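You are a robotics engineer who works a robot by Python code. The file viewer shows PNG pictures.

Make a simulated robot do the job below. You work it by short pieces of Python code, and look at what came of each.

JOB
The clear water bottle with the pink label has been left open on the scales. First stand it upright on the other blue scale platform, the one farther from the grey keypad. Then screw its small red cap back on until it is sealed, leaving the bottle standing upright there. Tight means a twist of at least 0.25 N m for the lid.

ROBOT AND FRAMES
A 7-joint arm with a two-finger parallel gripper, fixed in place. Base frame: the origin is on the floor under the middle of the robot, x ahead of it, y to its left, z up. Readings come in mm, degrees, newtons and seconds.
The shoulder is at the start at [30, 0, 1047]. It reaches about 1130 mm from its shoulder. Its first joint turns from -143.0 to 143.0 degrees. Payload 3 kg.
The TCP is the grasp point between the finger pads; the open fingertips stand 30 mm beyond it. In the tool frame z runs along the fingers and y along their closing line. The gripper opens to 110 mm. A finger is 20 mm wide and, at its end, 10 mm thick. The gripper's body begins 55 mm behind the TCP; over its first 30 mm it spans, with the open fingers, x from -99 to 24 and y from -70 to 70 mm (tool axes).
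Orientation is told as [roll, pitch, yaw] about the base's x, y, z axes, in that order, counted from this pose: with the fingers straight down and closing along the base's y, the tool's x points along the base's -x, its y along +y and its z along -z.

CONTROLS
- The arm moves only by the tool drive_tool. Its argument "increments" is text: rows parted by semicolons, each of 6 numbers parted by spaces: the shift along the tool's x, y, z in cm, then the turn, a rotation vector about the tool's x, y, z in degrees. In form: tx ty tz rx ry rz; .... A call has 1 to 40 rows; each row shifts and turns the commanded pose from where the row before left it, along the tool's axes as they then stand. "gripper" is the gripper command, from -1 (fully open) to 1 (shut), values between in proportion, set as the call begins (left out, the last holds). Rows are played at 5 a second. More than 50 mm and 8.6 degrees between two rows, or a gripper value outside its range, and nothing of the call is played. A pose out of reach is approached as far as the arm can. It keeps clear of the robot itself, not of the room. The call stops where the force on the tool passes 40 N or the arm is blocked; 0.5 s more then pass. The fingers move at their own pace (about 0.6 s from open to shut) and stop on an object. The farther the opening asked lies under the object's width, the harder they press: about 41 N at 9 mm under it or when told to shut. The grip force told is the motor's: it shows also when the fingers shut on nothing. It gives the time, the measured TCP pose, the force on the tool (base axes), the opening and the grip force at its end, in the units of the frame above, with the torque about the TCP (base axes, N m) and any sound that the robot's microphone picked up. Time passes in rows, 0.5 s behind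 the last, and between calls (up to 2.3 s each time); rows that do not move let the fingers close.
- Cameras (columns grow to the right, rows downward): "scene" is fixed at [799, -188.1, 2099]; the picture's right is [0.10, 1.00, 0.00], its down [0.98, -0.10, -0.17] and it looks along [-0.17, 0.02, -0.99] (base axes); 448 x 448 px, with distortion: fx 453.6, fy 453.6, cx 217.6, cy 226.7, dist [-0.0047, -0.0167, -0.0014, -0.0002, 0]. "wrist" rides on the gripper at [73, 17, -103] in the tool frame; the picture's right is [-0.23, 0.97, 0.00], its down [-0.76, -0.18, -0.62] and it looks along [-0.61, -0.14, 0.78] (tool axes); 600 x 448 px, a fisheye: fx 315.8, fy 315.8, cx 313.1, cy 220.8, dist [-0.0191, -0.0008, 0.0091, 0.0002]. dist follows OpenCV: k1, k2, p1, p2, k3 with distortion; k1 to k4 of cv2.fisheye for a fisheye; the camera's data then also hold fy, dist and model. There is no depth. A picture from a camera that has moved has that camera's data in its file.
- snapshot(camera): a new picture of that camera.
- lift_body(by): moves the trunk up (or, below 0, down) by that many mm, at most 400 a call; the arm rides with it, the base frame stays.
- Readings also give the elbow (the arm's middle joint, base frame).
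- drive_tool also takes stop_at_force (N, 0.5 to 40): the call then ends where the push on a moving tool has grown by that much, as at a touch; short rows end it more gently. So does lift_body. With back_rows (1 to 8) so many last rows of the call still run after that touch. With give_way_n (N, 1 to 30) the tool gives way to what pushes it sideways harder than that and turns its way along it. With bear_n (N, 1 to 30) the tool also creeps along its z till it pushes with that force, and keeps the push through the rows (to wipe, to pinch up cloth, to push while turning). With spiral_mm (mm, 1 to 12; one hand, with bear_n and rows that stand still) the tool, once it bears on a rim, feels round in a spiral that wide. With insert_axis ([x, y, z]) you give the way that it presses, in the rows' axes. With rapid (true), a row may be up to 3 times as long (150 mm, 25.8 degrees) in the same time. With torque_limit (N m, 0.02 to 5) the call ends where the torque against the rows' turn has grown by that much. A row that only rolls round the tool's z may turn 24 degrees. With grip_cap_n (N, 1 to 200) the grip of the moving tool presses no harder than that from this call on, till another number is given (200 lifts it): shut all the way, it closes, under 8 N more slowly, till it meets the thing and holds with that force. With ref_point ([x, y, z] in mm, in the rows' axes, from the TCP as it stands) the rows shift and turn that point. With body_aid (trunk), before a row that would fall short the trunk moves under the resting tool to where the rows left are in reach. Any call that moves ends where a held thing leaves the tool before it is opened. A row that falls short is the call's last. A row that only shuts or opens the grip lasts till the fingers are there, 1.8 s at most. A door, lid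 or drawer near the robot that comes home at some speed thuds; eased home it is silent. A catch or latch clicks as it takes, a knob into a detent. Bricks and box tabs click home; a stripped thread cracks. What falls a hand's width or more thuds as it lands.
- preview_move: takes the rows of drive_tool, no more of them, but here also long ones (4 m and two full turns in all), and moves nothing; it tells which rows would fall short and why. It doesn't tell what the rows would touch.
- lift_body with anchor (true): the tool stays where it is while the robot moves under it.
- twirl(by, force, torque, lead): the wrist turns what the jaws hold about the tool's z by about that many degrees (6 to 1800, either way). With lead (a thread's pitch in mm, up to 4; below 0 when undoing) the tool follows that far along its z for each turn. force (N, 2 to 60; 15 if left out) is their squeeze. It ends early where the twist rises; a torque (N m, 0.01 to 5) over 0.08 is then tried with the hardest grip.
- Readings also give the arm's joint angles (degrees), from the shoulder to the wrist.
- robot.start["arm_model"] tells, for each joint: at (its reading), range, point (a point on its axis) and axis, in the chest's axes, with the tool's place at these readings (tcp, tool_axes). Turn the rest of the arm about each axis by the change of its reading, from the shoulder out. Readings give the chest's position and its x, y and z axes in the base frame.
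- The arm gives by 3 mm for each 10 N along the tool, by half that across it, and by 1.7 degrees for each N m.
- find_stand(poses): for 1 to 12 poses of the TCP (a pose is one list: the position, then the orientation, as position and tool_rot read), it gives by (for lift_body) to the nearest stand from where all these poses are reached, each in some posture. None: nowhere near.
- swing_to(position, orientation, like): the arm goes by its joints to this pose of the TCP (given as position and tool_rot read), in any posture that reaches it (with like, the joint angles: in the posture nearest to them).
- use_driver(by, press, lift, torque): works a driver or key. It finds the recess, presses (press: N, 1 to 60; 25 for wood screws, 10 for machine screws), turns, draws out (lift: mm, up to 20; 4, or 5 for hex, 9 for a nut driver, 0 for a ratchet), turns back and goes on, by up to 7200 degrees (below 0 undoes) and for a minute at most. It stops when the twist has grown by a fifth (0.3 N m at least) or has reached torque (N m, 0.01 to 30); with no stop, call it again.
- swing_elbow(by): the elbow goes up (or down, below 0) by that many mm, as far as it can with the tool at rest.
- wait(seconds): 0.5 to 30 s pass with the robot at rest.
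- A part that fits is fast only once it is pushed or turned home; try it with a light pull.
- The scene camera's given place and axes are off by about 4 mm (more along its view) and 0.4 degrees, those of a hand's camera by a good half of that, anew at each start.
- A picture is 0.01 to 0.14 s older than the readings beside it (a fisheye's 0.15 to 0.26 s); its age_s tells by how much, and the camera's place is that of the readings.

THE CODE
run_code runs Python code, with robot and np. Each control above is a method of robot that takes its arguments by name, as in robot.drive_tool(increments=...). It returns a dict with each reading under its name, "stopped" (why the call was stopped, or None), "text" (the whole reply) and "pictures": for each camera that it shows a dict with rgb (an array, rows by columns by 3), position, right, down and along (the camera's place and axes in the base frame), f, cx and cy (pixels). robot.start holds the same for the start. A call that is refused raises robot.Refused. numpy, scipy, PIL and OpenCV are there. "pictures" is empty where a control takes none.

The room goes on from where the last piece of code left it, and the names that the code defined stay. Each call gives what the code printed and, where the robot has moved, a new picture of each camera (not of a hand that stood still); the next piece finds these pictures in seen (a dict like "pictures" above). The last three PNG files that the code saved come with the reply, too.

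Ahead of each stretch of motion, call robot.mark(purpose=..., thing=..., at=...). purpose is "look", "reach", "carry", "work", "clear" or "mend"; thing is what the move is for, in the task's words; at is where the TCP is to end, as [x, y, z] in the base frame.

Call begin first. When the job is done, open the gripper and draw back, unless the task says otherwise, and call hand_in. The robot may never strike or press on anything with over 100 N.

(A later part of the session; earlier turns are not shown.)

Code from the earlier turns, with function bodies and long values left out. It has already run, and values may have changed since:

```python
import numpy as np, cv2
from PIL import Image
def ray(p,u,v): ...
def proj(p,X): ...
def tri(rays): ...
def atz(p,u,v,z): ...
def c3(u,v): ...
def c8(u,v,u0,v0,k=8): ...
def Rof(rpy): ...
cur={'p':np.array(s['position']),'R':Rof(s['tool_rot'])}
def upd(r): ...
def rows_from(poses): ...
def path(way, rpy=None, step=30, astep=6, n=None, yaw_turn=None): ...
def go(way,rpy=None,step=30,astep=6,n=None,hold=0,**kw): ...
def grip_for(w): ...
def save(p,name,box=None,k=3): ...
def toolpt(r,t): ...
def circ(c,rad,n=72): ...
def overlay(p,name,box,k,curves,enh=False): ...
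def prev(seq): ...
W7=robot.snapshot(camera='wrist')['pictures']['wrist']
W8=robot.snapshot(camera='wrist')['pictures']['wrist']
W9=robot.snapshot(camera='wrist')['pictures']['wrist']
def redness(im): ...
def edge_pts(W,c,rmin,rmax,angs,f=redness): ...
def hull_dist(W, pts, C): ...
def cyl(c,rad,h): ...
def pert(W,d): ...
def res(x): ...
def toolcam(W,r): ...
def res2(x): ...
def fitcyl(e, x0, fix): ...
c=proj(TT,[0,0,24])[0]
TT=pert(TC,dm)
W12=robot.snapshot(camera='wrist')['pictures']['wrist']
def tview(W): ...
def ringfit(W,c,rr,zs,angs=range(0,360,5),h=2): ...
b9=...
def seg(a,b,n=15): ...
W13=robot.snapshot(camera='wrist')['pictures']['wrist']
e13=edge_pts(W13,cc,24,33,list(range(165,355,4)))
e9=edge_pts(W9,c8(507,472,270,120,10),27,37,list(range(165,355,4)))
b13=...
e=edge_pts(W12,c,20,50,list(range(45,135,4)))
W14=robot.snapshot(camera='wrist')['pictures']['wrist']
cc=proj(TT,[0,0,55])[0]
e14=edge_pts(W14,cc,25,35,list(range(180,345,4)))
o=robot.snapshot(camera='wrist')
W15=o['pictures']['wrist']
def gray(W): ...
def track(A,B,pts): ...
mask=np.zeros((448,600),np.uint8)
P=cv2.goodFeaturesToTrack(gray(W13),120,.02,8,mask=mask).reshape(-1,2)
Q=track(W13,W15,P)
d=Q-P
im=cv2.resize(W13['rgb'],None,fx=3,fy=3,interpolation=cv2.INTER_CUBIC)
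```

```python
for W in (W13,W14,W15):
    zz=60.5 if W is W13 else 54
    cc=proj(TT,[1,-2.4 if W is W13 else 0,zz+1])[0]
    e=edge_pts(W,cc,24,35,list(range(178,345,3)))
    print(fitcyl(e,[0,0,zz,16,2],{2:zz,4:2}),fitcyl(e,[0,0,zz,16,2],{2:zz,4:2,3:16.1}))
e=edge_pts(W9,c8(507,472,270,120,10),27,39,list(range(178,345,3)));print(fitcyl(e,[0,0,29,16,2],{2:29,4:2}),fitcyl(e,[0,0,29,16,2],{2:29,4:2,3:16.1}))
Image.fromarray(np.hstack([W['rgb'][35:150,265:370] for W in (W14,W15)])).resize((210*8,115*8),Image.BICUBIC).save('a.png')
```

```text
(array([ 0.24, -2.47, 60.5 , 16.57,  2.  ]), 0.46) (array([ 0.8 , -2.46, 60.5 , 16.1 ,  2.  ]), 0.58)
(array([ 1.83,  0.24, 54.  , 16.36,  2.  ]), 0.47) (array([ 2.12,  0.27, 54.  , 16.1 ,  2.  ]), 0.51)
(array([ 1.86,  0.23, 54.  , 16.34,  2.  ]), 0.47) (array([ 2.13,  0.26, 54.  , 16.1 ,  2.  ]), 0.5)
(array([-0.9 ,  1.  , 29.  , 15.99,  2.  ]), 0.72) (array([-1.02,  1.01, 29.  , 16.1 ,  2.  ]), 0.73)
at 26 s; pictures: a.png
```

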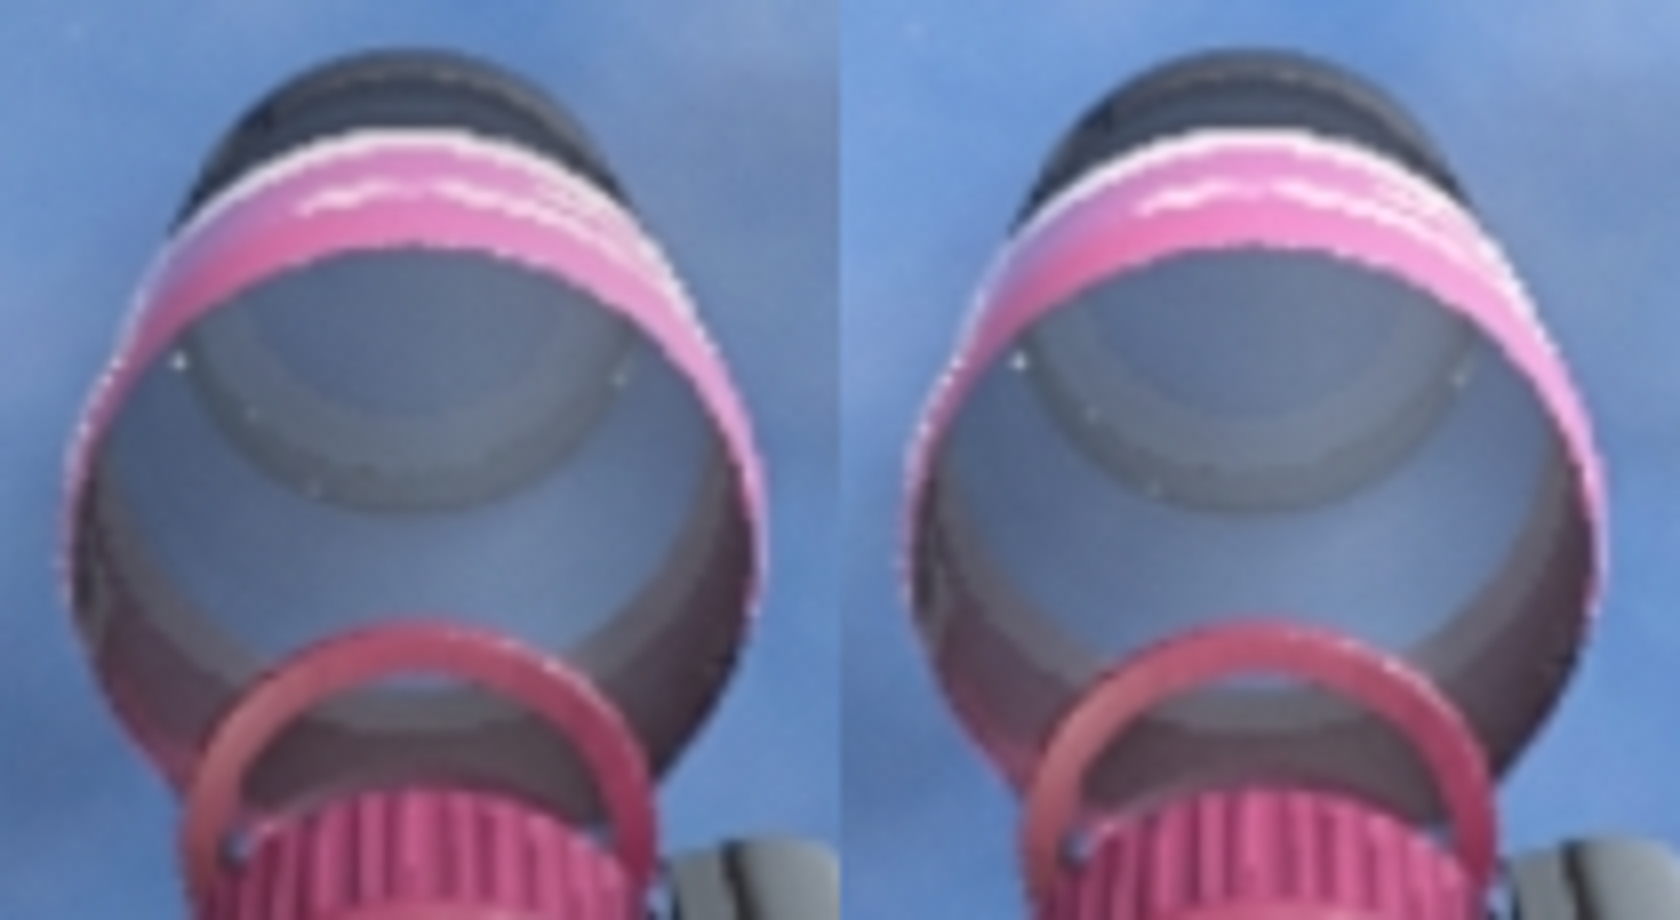

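```python
r=upd(robot.wait(seconds=0.5))
W16=robot.snapshot(camera='wrist')['pictures']['wrist'];print(W16['position'])
zz=54;cc=proj(TT,[1,0,zz+1])[0]
e=edge_pts(W16,cc,24,35,list(range(178,345,3)))
print(fitcyl(e,[0,0,zz,16,2],{2:zz,4:2}),fitcyl(e,[0,0,zz,16,2],{2:zz,4:2,3:16.1}))
overlay(tview(W16),'a.png',(255,30,385,220),7,[circ([-.3,-.2,54],16.2,40),circ([-.3,-.2,56],16.2,40)])
```

```text
{'stopped': None, 't': 26.9, 'position': [568.0, -429.2, 1193.7], 'tool_rot': [0.0, 0.1, 120.0], 'contact_force': [0.8, 0.1, -0.2], 'mean force': [-0.07, -0.29, -0.24], 'ft_torque': [0.01, -0.01, -0.02], 'width': 30.6, 'grip_force': 40.8, 'joint angles': [33.8, 19.0, 3.0, 5.5, -3.3, 33.5, -159.5], 'elbow': [384.4, -279.3, 1454.9], 'trunk travel left (down, up)': [-426.0, 64.0]}
[ 591.5 -502.5 1296.6]
(array([ 0.98,  0.26, 54.  , 16.5 ,  2.  ]), 0.42) (array([ 1.45,  0.31, 54.  , 16.1 ,  2.  ]), 0.48)
at 27 s; pictures: scene, wrist, a.png
```

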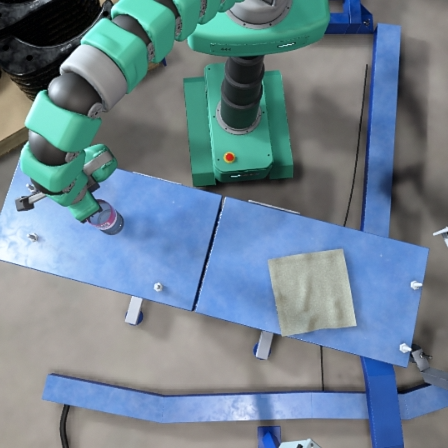

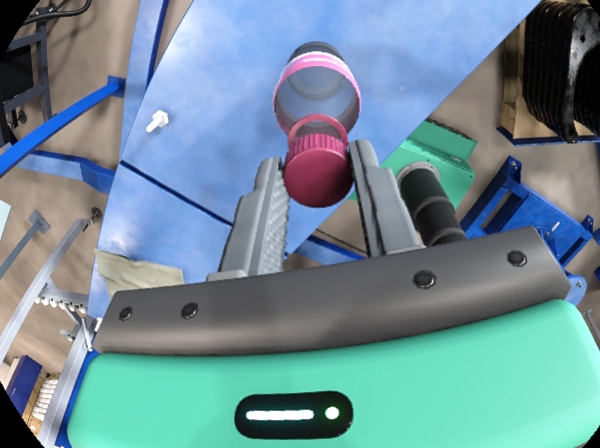

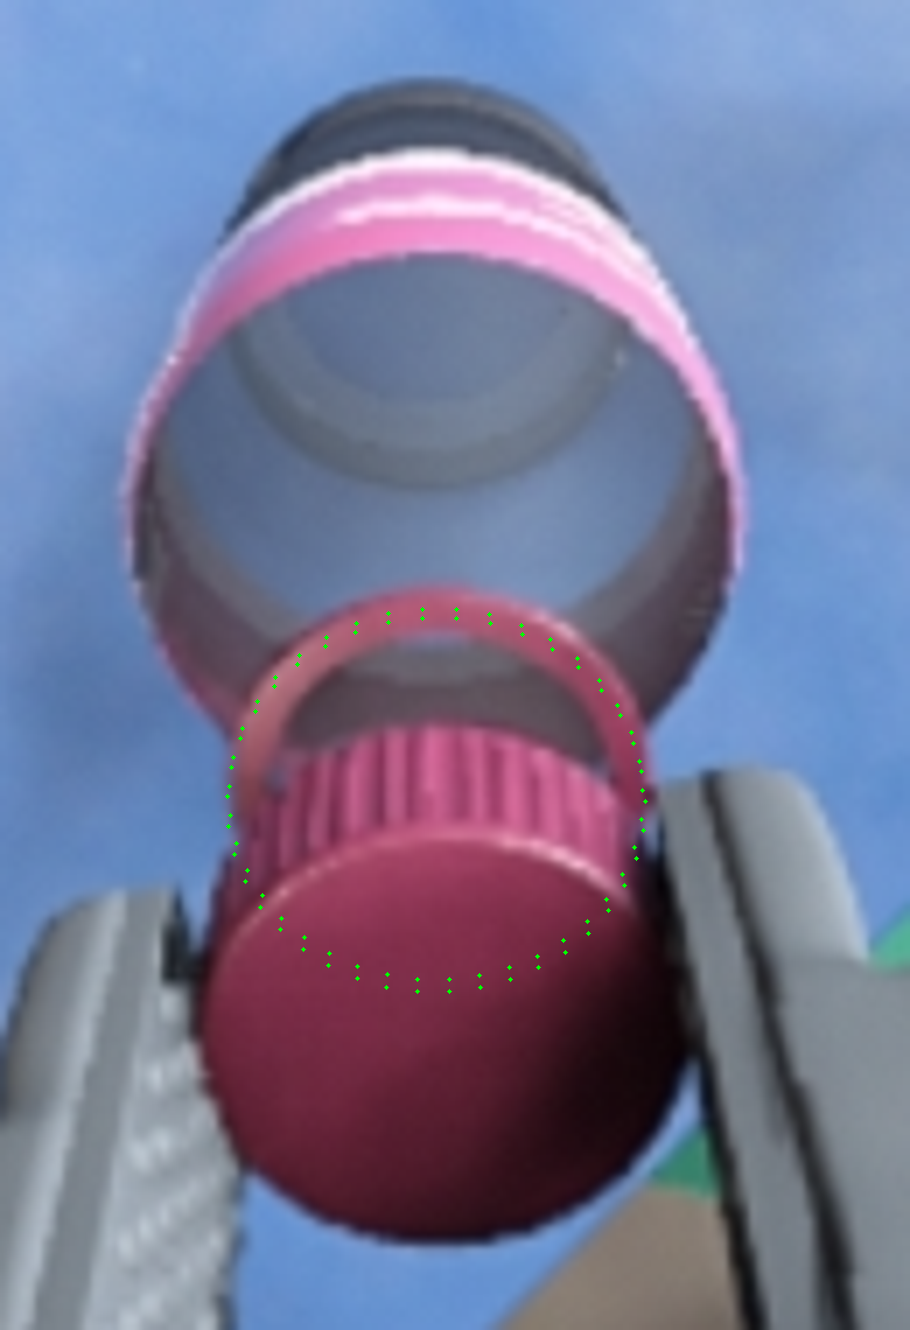

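```python
robot.mark(purpose='carry',thing='small red cap',at=[568.5,-430,1184])
inc='0.1 0.03 0.1 0 0 0; '+'; '.join(['0 0 0.12 0 0 0']*13)
r=upd(robot.drive_tool(increments=inc,stop_at_force=4))
r=upd(robot.wait(seconds=0.5))
W17=robot.snapshot(camera='wrist')['pictures']['wrist'];print(W17['position'])
zz=54+W17['position'][2]-1296.6;print(zz);cc=proj(TT,[0,0,zz+1])[0]
e=edge_pts(W17,cc,26,37,list(range(200,335,3)))
print(fitcyl(e,[0,0,zz,16,2],{2:zz,4:2}),fitcyl(e,[0,0,zz,16,2],{2:zz,4:2,3:16.3}))
overlay(tview(W17),'a.png',(255,30,385,220),7,[circ([-.3,-.2,zz+2],16.2,40)])
```

```text
{'stopped': "stopped in row 4: the force on the tool changed by as much as was asked; the commanded pose now lies on the row's line, as far along as the tool got", 't': 28.2, 'position': [569.5, -430.5, 1192.7], 'tool_rot': [0.0, 0.1, 120.0], 'contact_force': [0.0, 0.1, 2.3], 'ft_torque': [-0.03, 0.0, 0.0], 'width': 30.6, 'grip_force': 41.2, 'joint angles': [33.8, 19.1, 3.0, 5.5, -3.4, 33.5, -159.5], 'elbow': [383.6, -276.8, 1449.9], "joints allow a turn about the tool's z of": [340.0, -10.0], 'trunk travel left (down, up)': [-426.0, 64.0], 'stopped in row 4': "the force on the tool changed by as much as was asked; the commanded pose now lies on the row's line, as far along as the tool got"}
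{'stopped': None, 't': 28.7, 'position': [569.5, -430.6, 1192.7], 'tool_rot': [0.0, 0.1, 120.0], 'contact_force': [0.8, -0.4, 2.8], 'mean force': [0.54, 0.01, 2.33], 'ft_torque': [-0.04, -0.01, -0.01], 'width': 30.6, 'grip_force': 40.8, 'joint angles': [33.8, 19.1, 3.0, 5.5, -3.4, 33.5, -159.5], 'elbow': [383.6, -276.8, 1449.9], 'trunk travel left (down, up)': [-426.0, 64.0]}
[ 591.  -502.7 1294.3]
51.700000000000045
(array([-0.1 ,  0.07, 51.7 , 16.76,  2.  ]), 0.42) (array([ 0.41,  0.21, 51.7 , 16.3 ,  2.  ]), 0.45)
at 29 s; pictures: scene, wrist, a.png
```

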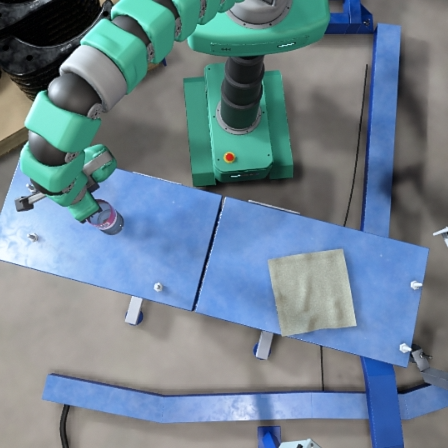

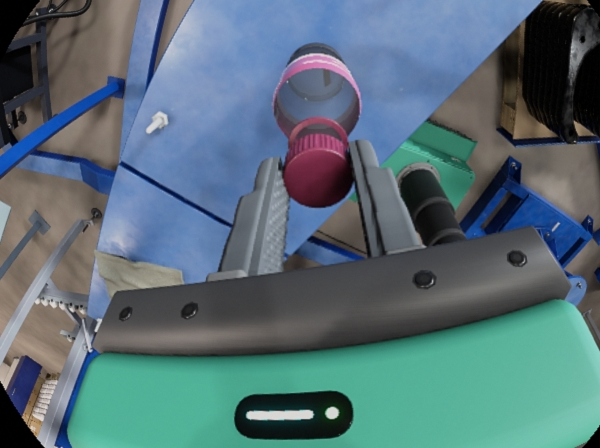

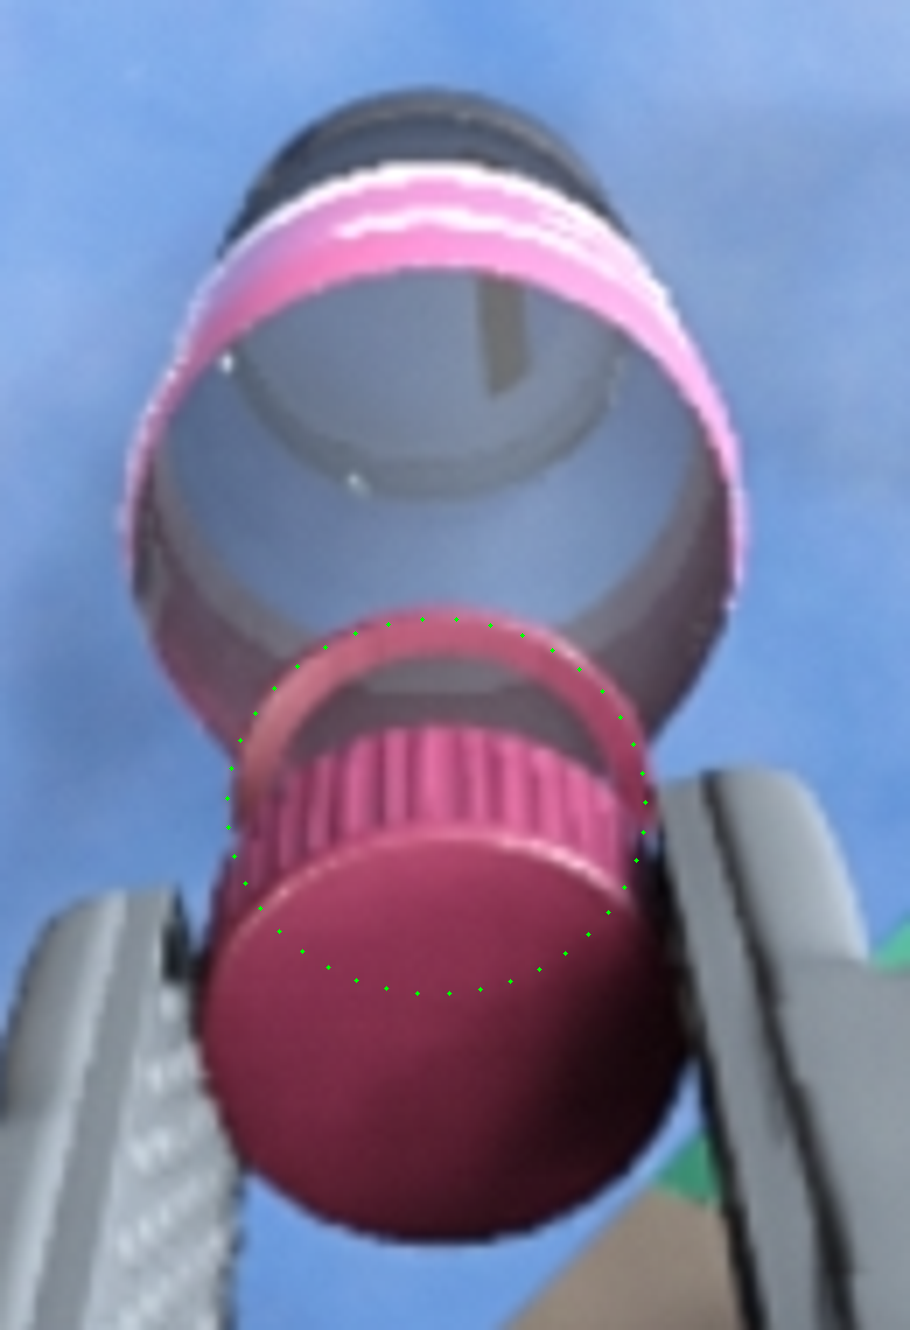

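```python
def look(name='a.png',box=(255,30,385,220)):
    W=robot.snapshot(camera='wrist')['pictures']['wrist']
    zz=54+W['position'][2]-1296.6;cc=proj(TT,[0,0,zz+1])[0]
    try:
        rp=16.3*316/np.hypot(72,103+zz)
        e=edge_pts(W,cc,rp-5,rp+6,list(range(200,340,3)))
        print('ring z',round(zz,1),fitcyl(e,[0,0,zz,16,2],{2:zz,4:2,3:16.3}))
    except Exception as ex: print(ex)
    overlay(tview(W),name,box,7,[circ([-.3,-.2,zz+2],16.2,40)]);return W
robot.mark(purpose='work',thing='small red cap',at=[569,-430,1184])
r=upd(robot.drive_tool(increments='; '.join(['0 0 0 0 0 0']*5),bear_n=9))
print(r['text'][-300:])
W18=look()
```

```text
{'stopped': None, 't': 29.9, 'position': [569.4, -430.5, 1192.4], 'tool_rot': [0.0, 0.4, 120.1], 'contact_force': [0.4, -0.5, 8.1], 'mean force': [0.31, 0.09, 6.93], 'ft_torque': [-0.11, -0.03, -0.01], 'width': 30.6, 'grip_force': 40.7, 'joint angles': [33.8, 19.0, 3.0, 5.6, -3.4, 33.3, -159.5], 'elbow': [381.3, -279.1, 1454.5], "joints allow a turn about the tool's z of": [340.0, -10.0], 'trunk travel left (down, up)': [-426.0, 64.0]}
t angles: [33.8, 19.0, 3.0, 5.6, -3.4, 33.3, -159.5]
elbow: [381.3, -279.1, 1454.5]
joints allow a turn about the tool's z of: [340.0, -10.0]
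trunk travel left (down, up): [-426.0, 64.0]
chest position: [0.5, -0.0, 1131.5]
chest axes: [[1.0, 0.0, -0.0003], [0.0, 1.0, -0.0002], [0.0003, 0.0002, 1.0]]
ring z 51.9 (array([ 0.24,  0.2 , 51.9 , 16.3 ,  2.  ]), 0.48)
at 30 s; pictures: scene, wrist, a.png
```

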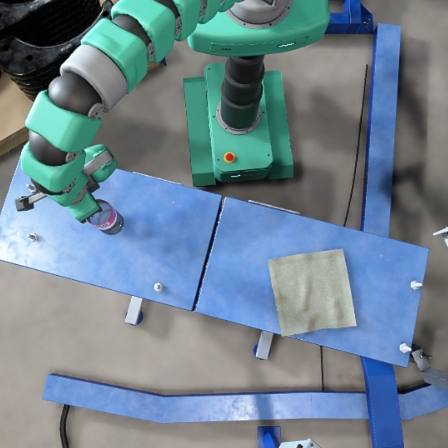

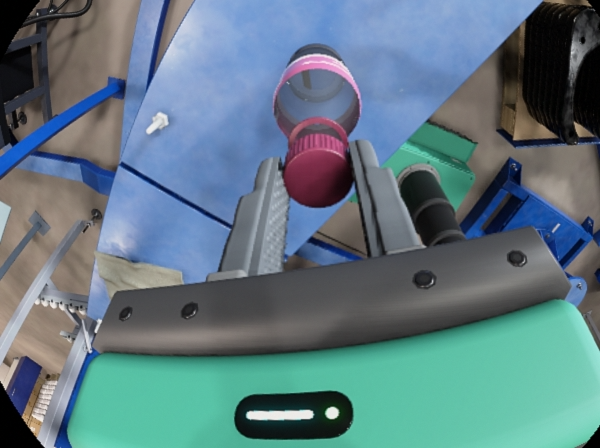

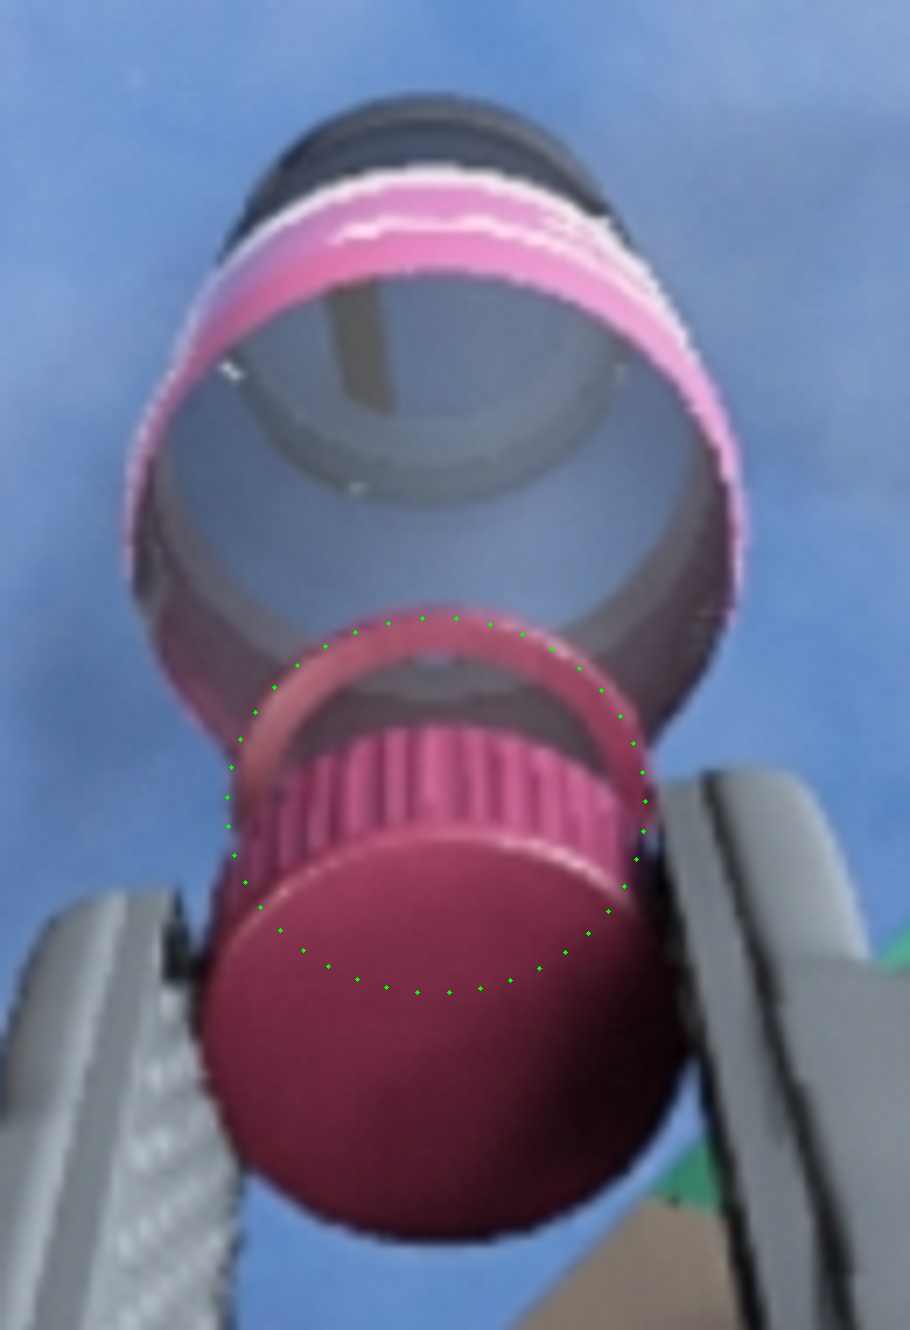

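```python
robot.mark(purpose='mend',thing='small red cap',at=[569.7,-431.5,1184])
r=upd(robot.drive_tool(increments='0 0 -0.36 0 0 0; 0.1 0.04 0 0 0 0; 0 0 0 0 0 0'))
r=upd(robot.drive_tool(increments='; '.join(['0 0 0.12 0 0 0']*13),stop_at_force=5))
r=upd(robot.wait(seconds=0.5))
W19=look()
```

```text
{'stopped': None, 't': 30.7, 'position': [569.4, -431.8, 1192.7], 'tool_rot': [-0.1, 0.1, 120.0], 'contact_force': [0.3, -0.1, 2.3], 'ft_torque': [-0.03, 0.03, 0.01], 'width': 30.6, 'grip_force': 41.3, 'joint angles': [33.9, 19.1, 3.1, 5.4, -3.3, 33.5, -159.6], 'elbow': [384.2, -279.1, 1453.7], "joints allow a turn about the tool's z of": [340.0, -10.0], 'trunk travel left (down, up)': [-426.0, 64.0]}
{'stopped': "stopped in row 4: the force on the tool changed by as much as was asked; the commanded pose now lies on the row's line, as far along as the tool got", 't': 32.0, 'position': [569.4, -430.5, 1193.1], 'tool_rot': [0.0, 0.1, 120.0], 'contact_force': [0.1, -1.0, 3.3], 'ft_torque': [0.0, 0.06, -0.01], 'width': 30.6, 'grip_force': 40.7, 'joint angles': [33.8, 19.2, 3.0, 5.3, -3.3, 33.6, -159.6], 'elbow': [387.0, -276.5, 1451.9], "joints allow a turn about the tool's z of": [340.0, -10.0], 'trunk travel left (down, up)': [-426.0, 64.0], 'stopped in row 4': "the force on the tool changed by as much as was asked; the commanded pose now lies on the row's line, as far along as the tool got"}
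{'stopped': None, 't': 32.5, 'position': [569.4, -430.5, 1193.1], 'tool_rot': [0.0, 0.1, 120.0], 'contact_force': [-0.1, 0.6, 2.3], 'mean force': [-0.12, 0.31, 3.17], 'ft_torque': [-0.02, 0.02, -0.01], 'width': 30.6, 'grip_force': 41.1, 'joint angles': [33.8, 19.2, 3.0, 5.3, -3.3, 33.6, -159.6], 'elbow': [387.0, -276.5, 1451.9], 'trunk travel left (down, up)': [-426.0, 64.0]}
ring z 53.0 (array([-0.15,  0.07, 53.  , 16.3 ,  2.  ]), 0.54)
at 33 s; pictures: scene, wrist, a.png
```

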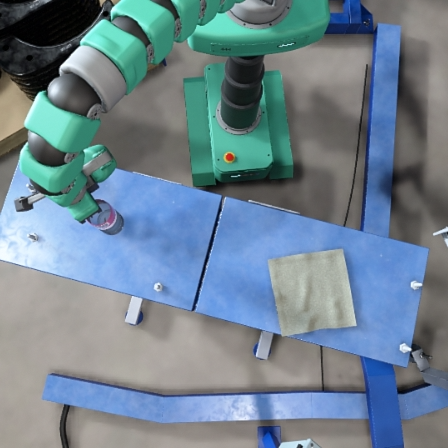

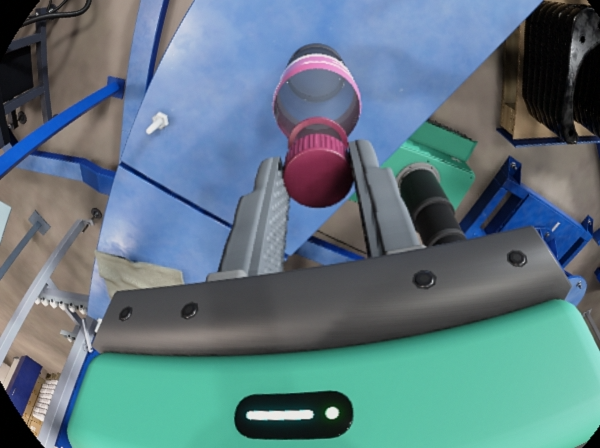

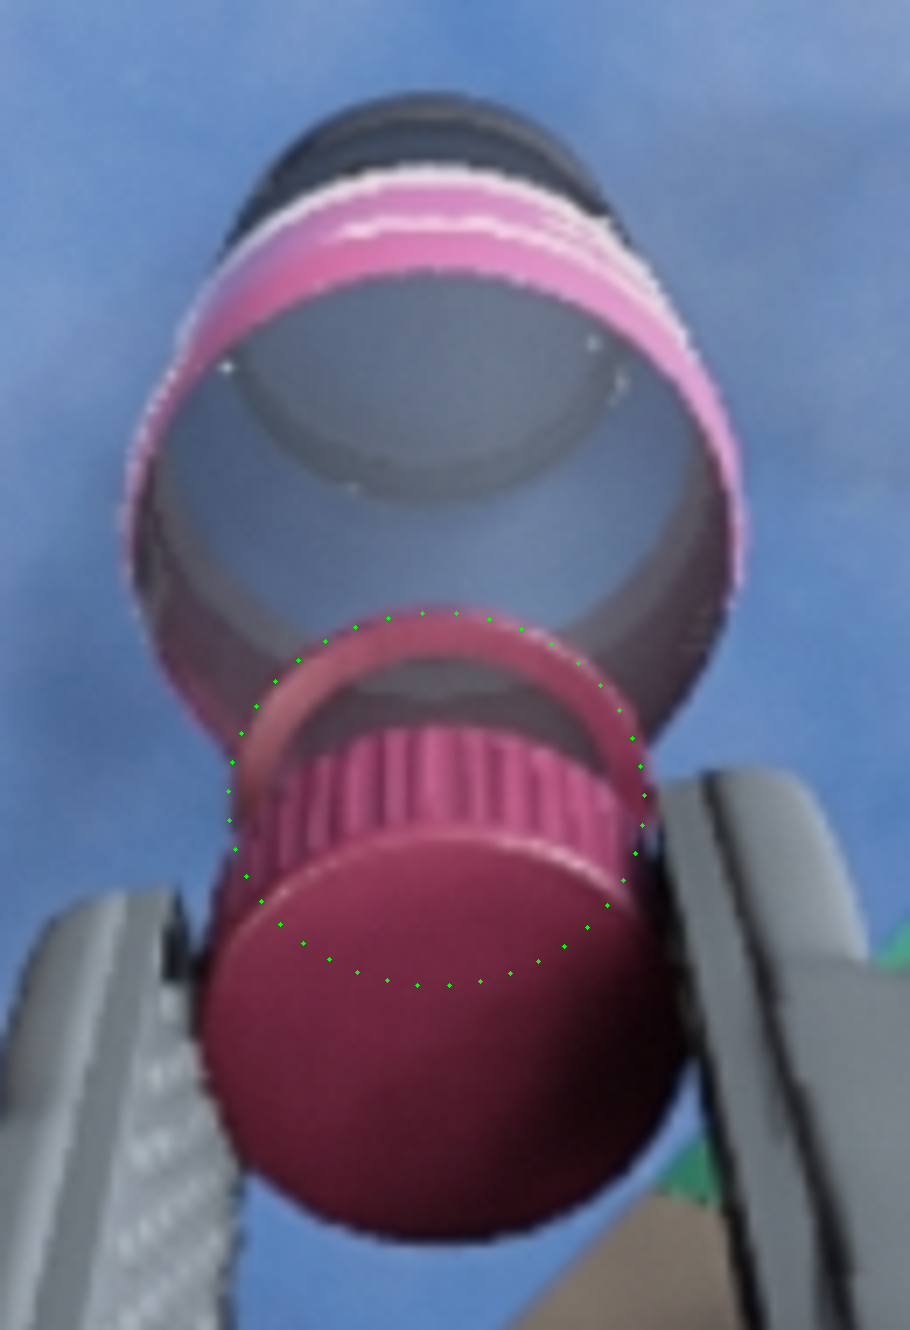

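```python
robot.mark(purpose='mend',thing='small red cap',at=[569.7,-431.5,1194.5])
r=upd(robot.drive_tool(increments='0 0 -0.25 0 0 0; 0 0 -0.15 0 0 0; 0 0 0 0 0 0'))
r=upd(robot.wait(seconds=0.7))
W20=look()
```

```text
{'stopped': None, 't': 33.2, 'position': [569.4, -432.0, 1195.4], 'tool_rot': [-0.1, 0.1, 120.0], 'contact_force': [-0.5, 0.0, 0.3], 'ft_torque': [0.0, -0.02, 0.0], 'width': 30.6, 'grip_force': 41.0, 'joint angles': [33.9, 19.2, 3.1, 5.2, -3.3, 33.8, -159.7], 'elbow': [384.7, -278.6, 1455.8], "joints allow a turn about the tool's z of": [340.0, -10.0], 'trunk travel left (down, up)': [-426.0, 64.0]}
{'stopped': None, 't': 33.9, 'position': [569.5, -432.0, 1195.5], 'tool_rot': [0.0, 0.1, 120.0], 'contact_force': [0.3, -0.3, -0.2], 'mean force': [-0.02, -0.03, -0.2], 'ft_torque': [-0.01, 0.03, -0.03], 'width': 30.6, 'grip_force': 41.2, 'joint angles': [33.9, 19.2, 3.1, 5.2, -3.3, 33.8, -159.7], 'elbow': [384.7, -278.6, 1455.8], 'trunk travel left (down, up)': [-426.0, 64.0]}
ring z 55.7 (array([-0.42, -0.67, 55.7 , 16.3 ,  2.  ]), 0.3)
at 34 s; pictures: scene, wrist, a.png
```

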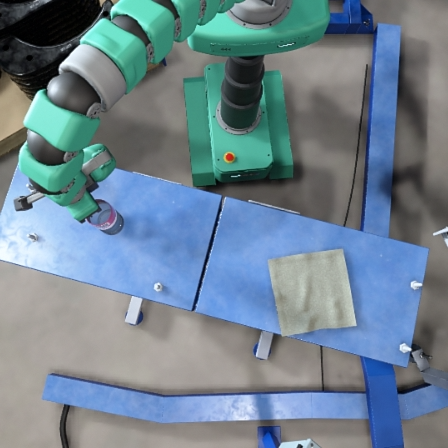

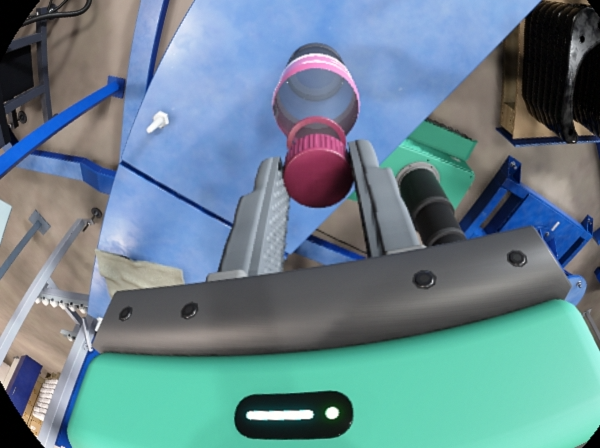

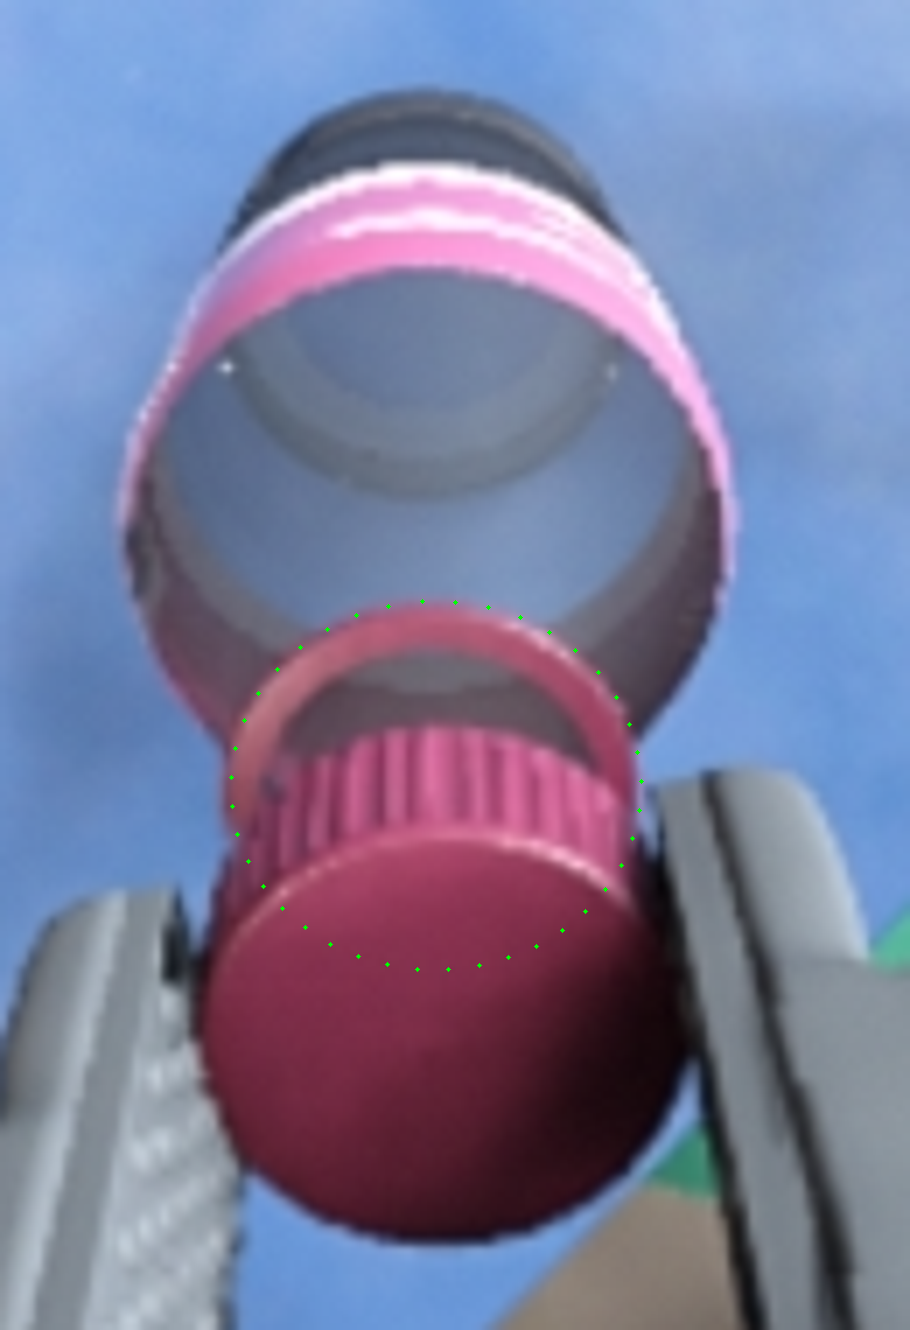

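```python
robot.mark(purpose='carry',thing='small red cap',at=[569.5,-432,1184])
r=upd(robot.drive_tool(increments='; '.join(['0 0 0.13 0 0 0']*14),stop_at_force=6))
r=upd(robot.wait(seconds=0.5))
W21=look()
```

```text
{'stopped': "stopped in row 7: the force on the tool changed by as much as was asked; the commanded pose now lies on the row's line, as far along as the tool got", 't': 35.7, 'position': [568.9, -431.2, 1192.7], 'tool_rot': [-0.1, 0.2, 120.0], 'contact_force': [-0.8, 0.3, 2.3], 'ft_torque': [-0.01, 0.0, 0.04], 'width': 30.6, 'grip_force': 40.9, 'joint angles': [33.9, 19.2, 3.1, 5.3, -3.3, 33.6, -159.6], 'elbow': [386.9, -277.3, 1449.5], "joints allow a turn about the tool's z of": [340.0, -10.0], 'trunk travel left (down, up)': [-426.0, 64.0], 'stopped in row 7': "the force on the tool changed by as much as was asked; the commanded pose now lies on the row's line, as far along as the tool got"}
{'stopped': None, 't': 36.2, 'position': [568.5, -431.1, 1192.6], 'tool_rot': [-0.1, 0.1, 120.0], 'contact_force': [0.5, 0.2, 1.9], 'mean force': [0.04, 0.6, 2.2], 'ft_torque': [-0.06, 0.01, 0.0], 'width': 30.6, 'grip_force': 40.8, 'joint angles': [33.9, 19.2, 3.1, 5.4, -3.3, 33.6, -159.6], 'elbow': [383.1, -281.7, 1453.0], 'trunk travel left (down, up)': [-426.0, 64.0]}
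ring z 53.0 (array([-0.68, -0.54, 53.  , 16.3 ,  2.  ]), 0.36)
at 36 s; pictures: scene, wrist, a.png
```

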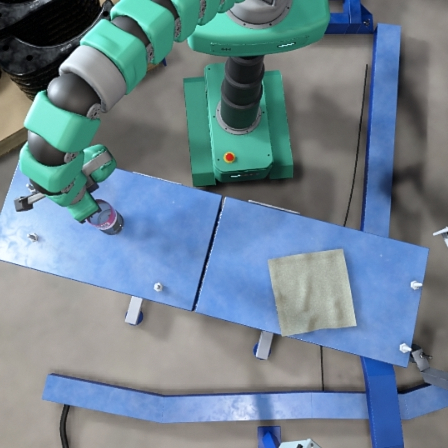

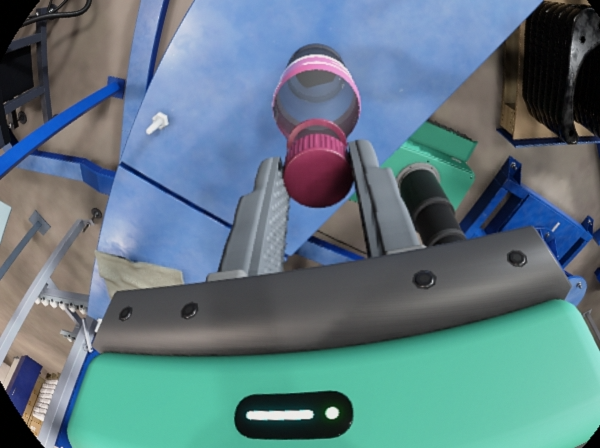

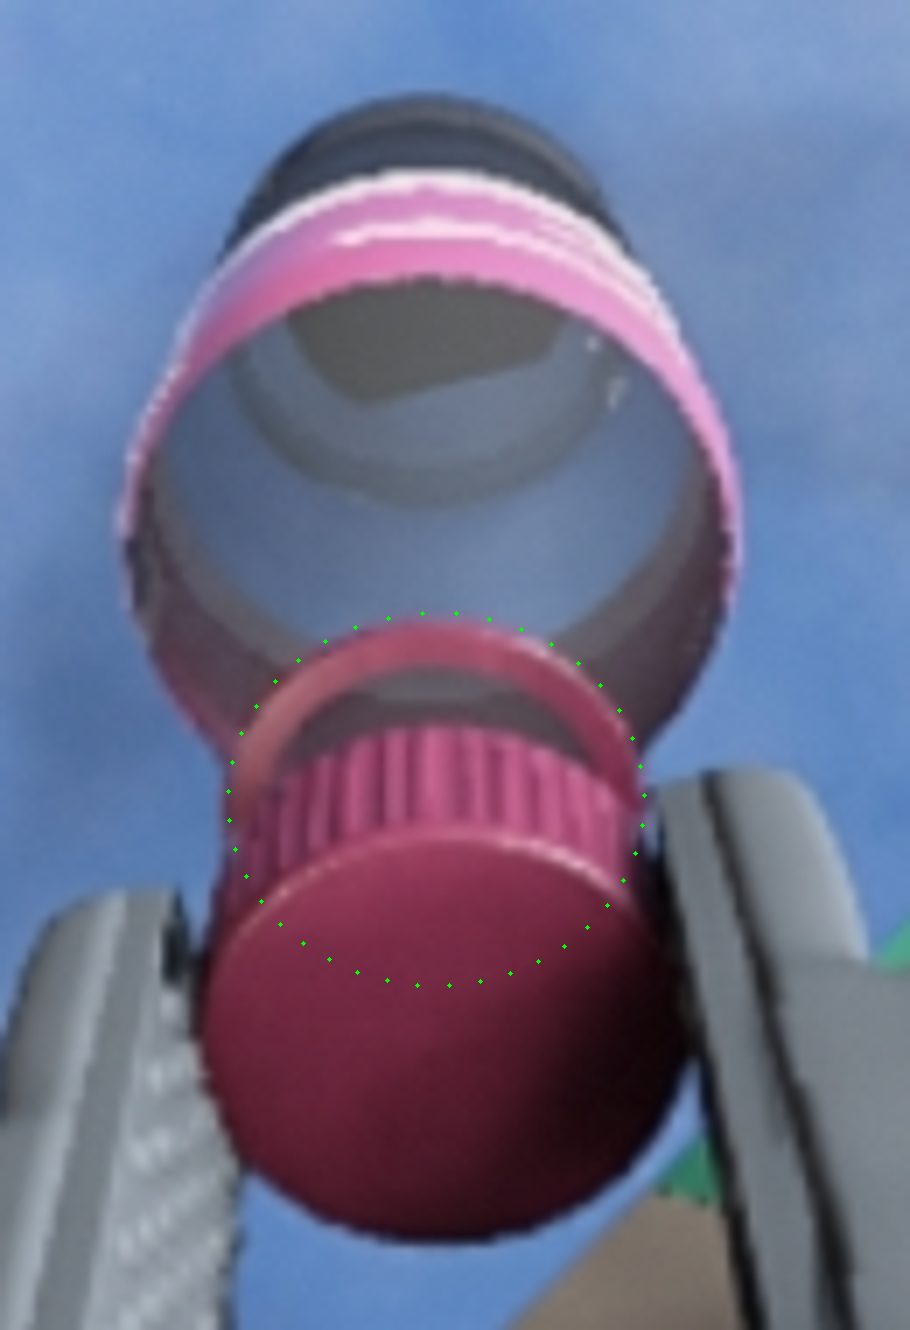

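```python
def cop(rs,rz=-0.034):
    F=np.mean([r.get('mean force',r['contact_force']) if i else r['contact_force'] for i,r in enumerate(rs)],0);T=np.mean([r['ft_torque'] for r in rs],0)
    ry=(T[0]+rz*F[1])/F[2];rx=(rz*F[0]-T[1])/F[2]
    print('F',F.round(2),'T',T.round(3),'cop tool mm',(cur['R'].T@np.array([rx,ry,0])*1000).round(1))
robot.mark(purpose='work',thing='small red cap',at=[569,-431,1184])
r1=upd(robot.drive_tool(increments='; '.join(['0 0 0 0 0 0']*5),bear_n=13))
r2=upd(robot.wait(seconds=0.5))
cop([r1,r2])
W22=look()
```

```text
{'stopped': None, 't': 37.7, 'position': [569.8, -432.0, 1182.6], 'tool_rot': [-0.1, 0.1, 120.0], 'contact_force': [0.4, -0.3, 6.3], 'mean force': [0.45, -0.08, 4.75], 'ft_torque': [0.0, 0.04, 0.0], 'width': 30.6, 'grip_force': 41.2, 'joint angles': [33.9, 19.2, 3.1, 5.9, -3.3, 32.9, -159.6], 'elbow': [383.0, -278.1, 1447.9], "joints allow a turn about the tool's z of": [340.0, -10.0], 'trunk travel left (down, up)': [-426.0, 64.0]}
{'stopped': None, 't': 38.2, 'position': [569.7, -432.0, 1182.6], 'tool_rot': [-0.1, 0.1, 120.0], 'contact_force': [0.7, -0.8, 7.1], 'mean force': [0.55, 0.2, 6.69], 'ft_torque': [0.02, 0.04, 0.0], 'width': 30.6, 'grip_force': 41.1, 'joint angles': [33.9, 19.2, 3.1, 5.9, -3.3, 32.9, -159.6], 'elbow': [383.0, -278.1, 1447.9], 'trunk travel left (down, up)': [-426.0, 64.0]}
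F [ 0.48 -0.05  6.5 ] T [0.01 0.04 0.  ] cop tool mm [-5.9  6.6 -0. ]
ring z 42.8 (array([-1.02, -0.14, 42.8 , 16.3 ,  2.  ]), 0.77)
at 38 s; pictures: scene, wrist, a.png
```

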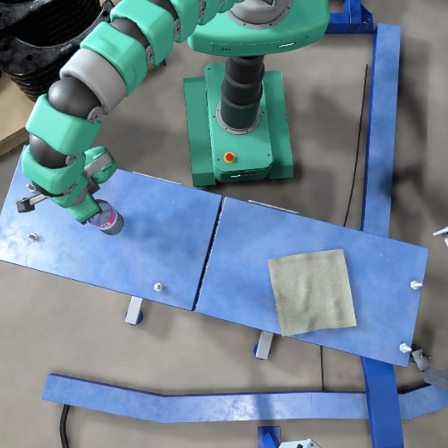

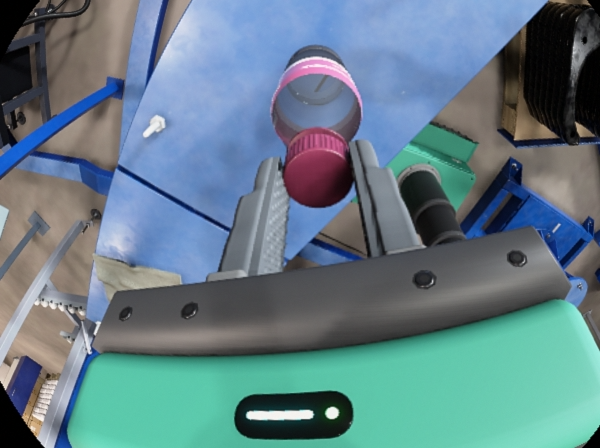

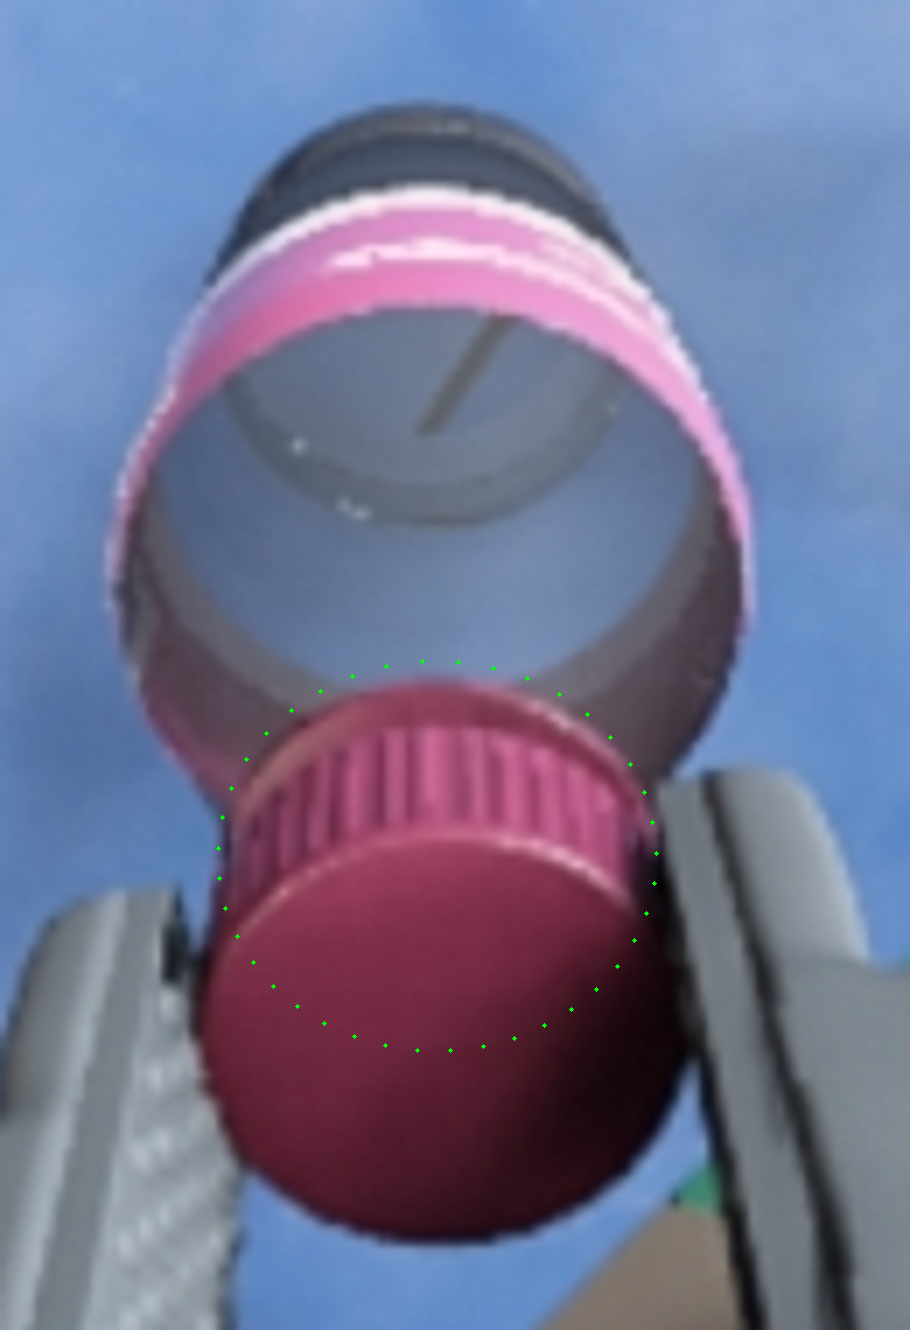

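```python
robot.mark(purpose='work',thing='small red cap',at=[569.7,-432,1180])
r=upd(robot.drive_tool(increments='0 0 0 0 0 6; '+'; '.join(['0 0 0 0 0 14']*13),bear_n=20,torque_limit=0.3,ref_point=[-0.7,-0.2,25]))
print(r['text'][-400:])
W23=look()
```

```text
{'stopped': None, 't': 41.5, 'position': [567.4, -430.2, 1181.3], 'tool_rot': [0.4, -0.6, -67.8], 'contact_force': [-0.3, -2.5, 18.5], 'ft_torque': [-0.11, 0.02, 0.09], 'width': 30.6, 'grip_force': 40.9, 'joint angles': [7.0, 21.4, 19.3, 0.1, -16.5, 36.3, 19.6], 'elbow': [406.1, -249.1, 1411.5], "joints allow a turn about the tool's z of": [150.0, -200.0], 'trunk travel left (down, up)': [-426.0, 64.0]}
]
contact_force: [-0.3, -2.5, 18.5]
ft_torque: [-0.11, 0.02, 0.09]
width: 30.6
grip_force: 40.9
joint angles: [7.0, 21.4, 19.3, 0.1, -16.5, 36.3, 19.6]
elbow: [406.1, -249.1, 1411.5]
joints allow a turn about the tool's z of: [150.0, -200.0]
trunk travel left (down, up): [-426.0, 64.0]
chest position: [-0.4, 0.5, 1131.4]
chest axes: [[1.0, 0.0, 0.0003], [0.0, 1.0, -0.0004], [-0.0003, 0.0004, 1.0]]
ring z 40.5 (array([-9.50e-01, -2.00e-02,  4.05e+01,  1.63e+01,  2.00e+00]), 0.89)
at 42 s; pictures: scene, wrist, a.png
```

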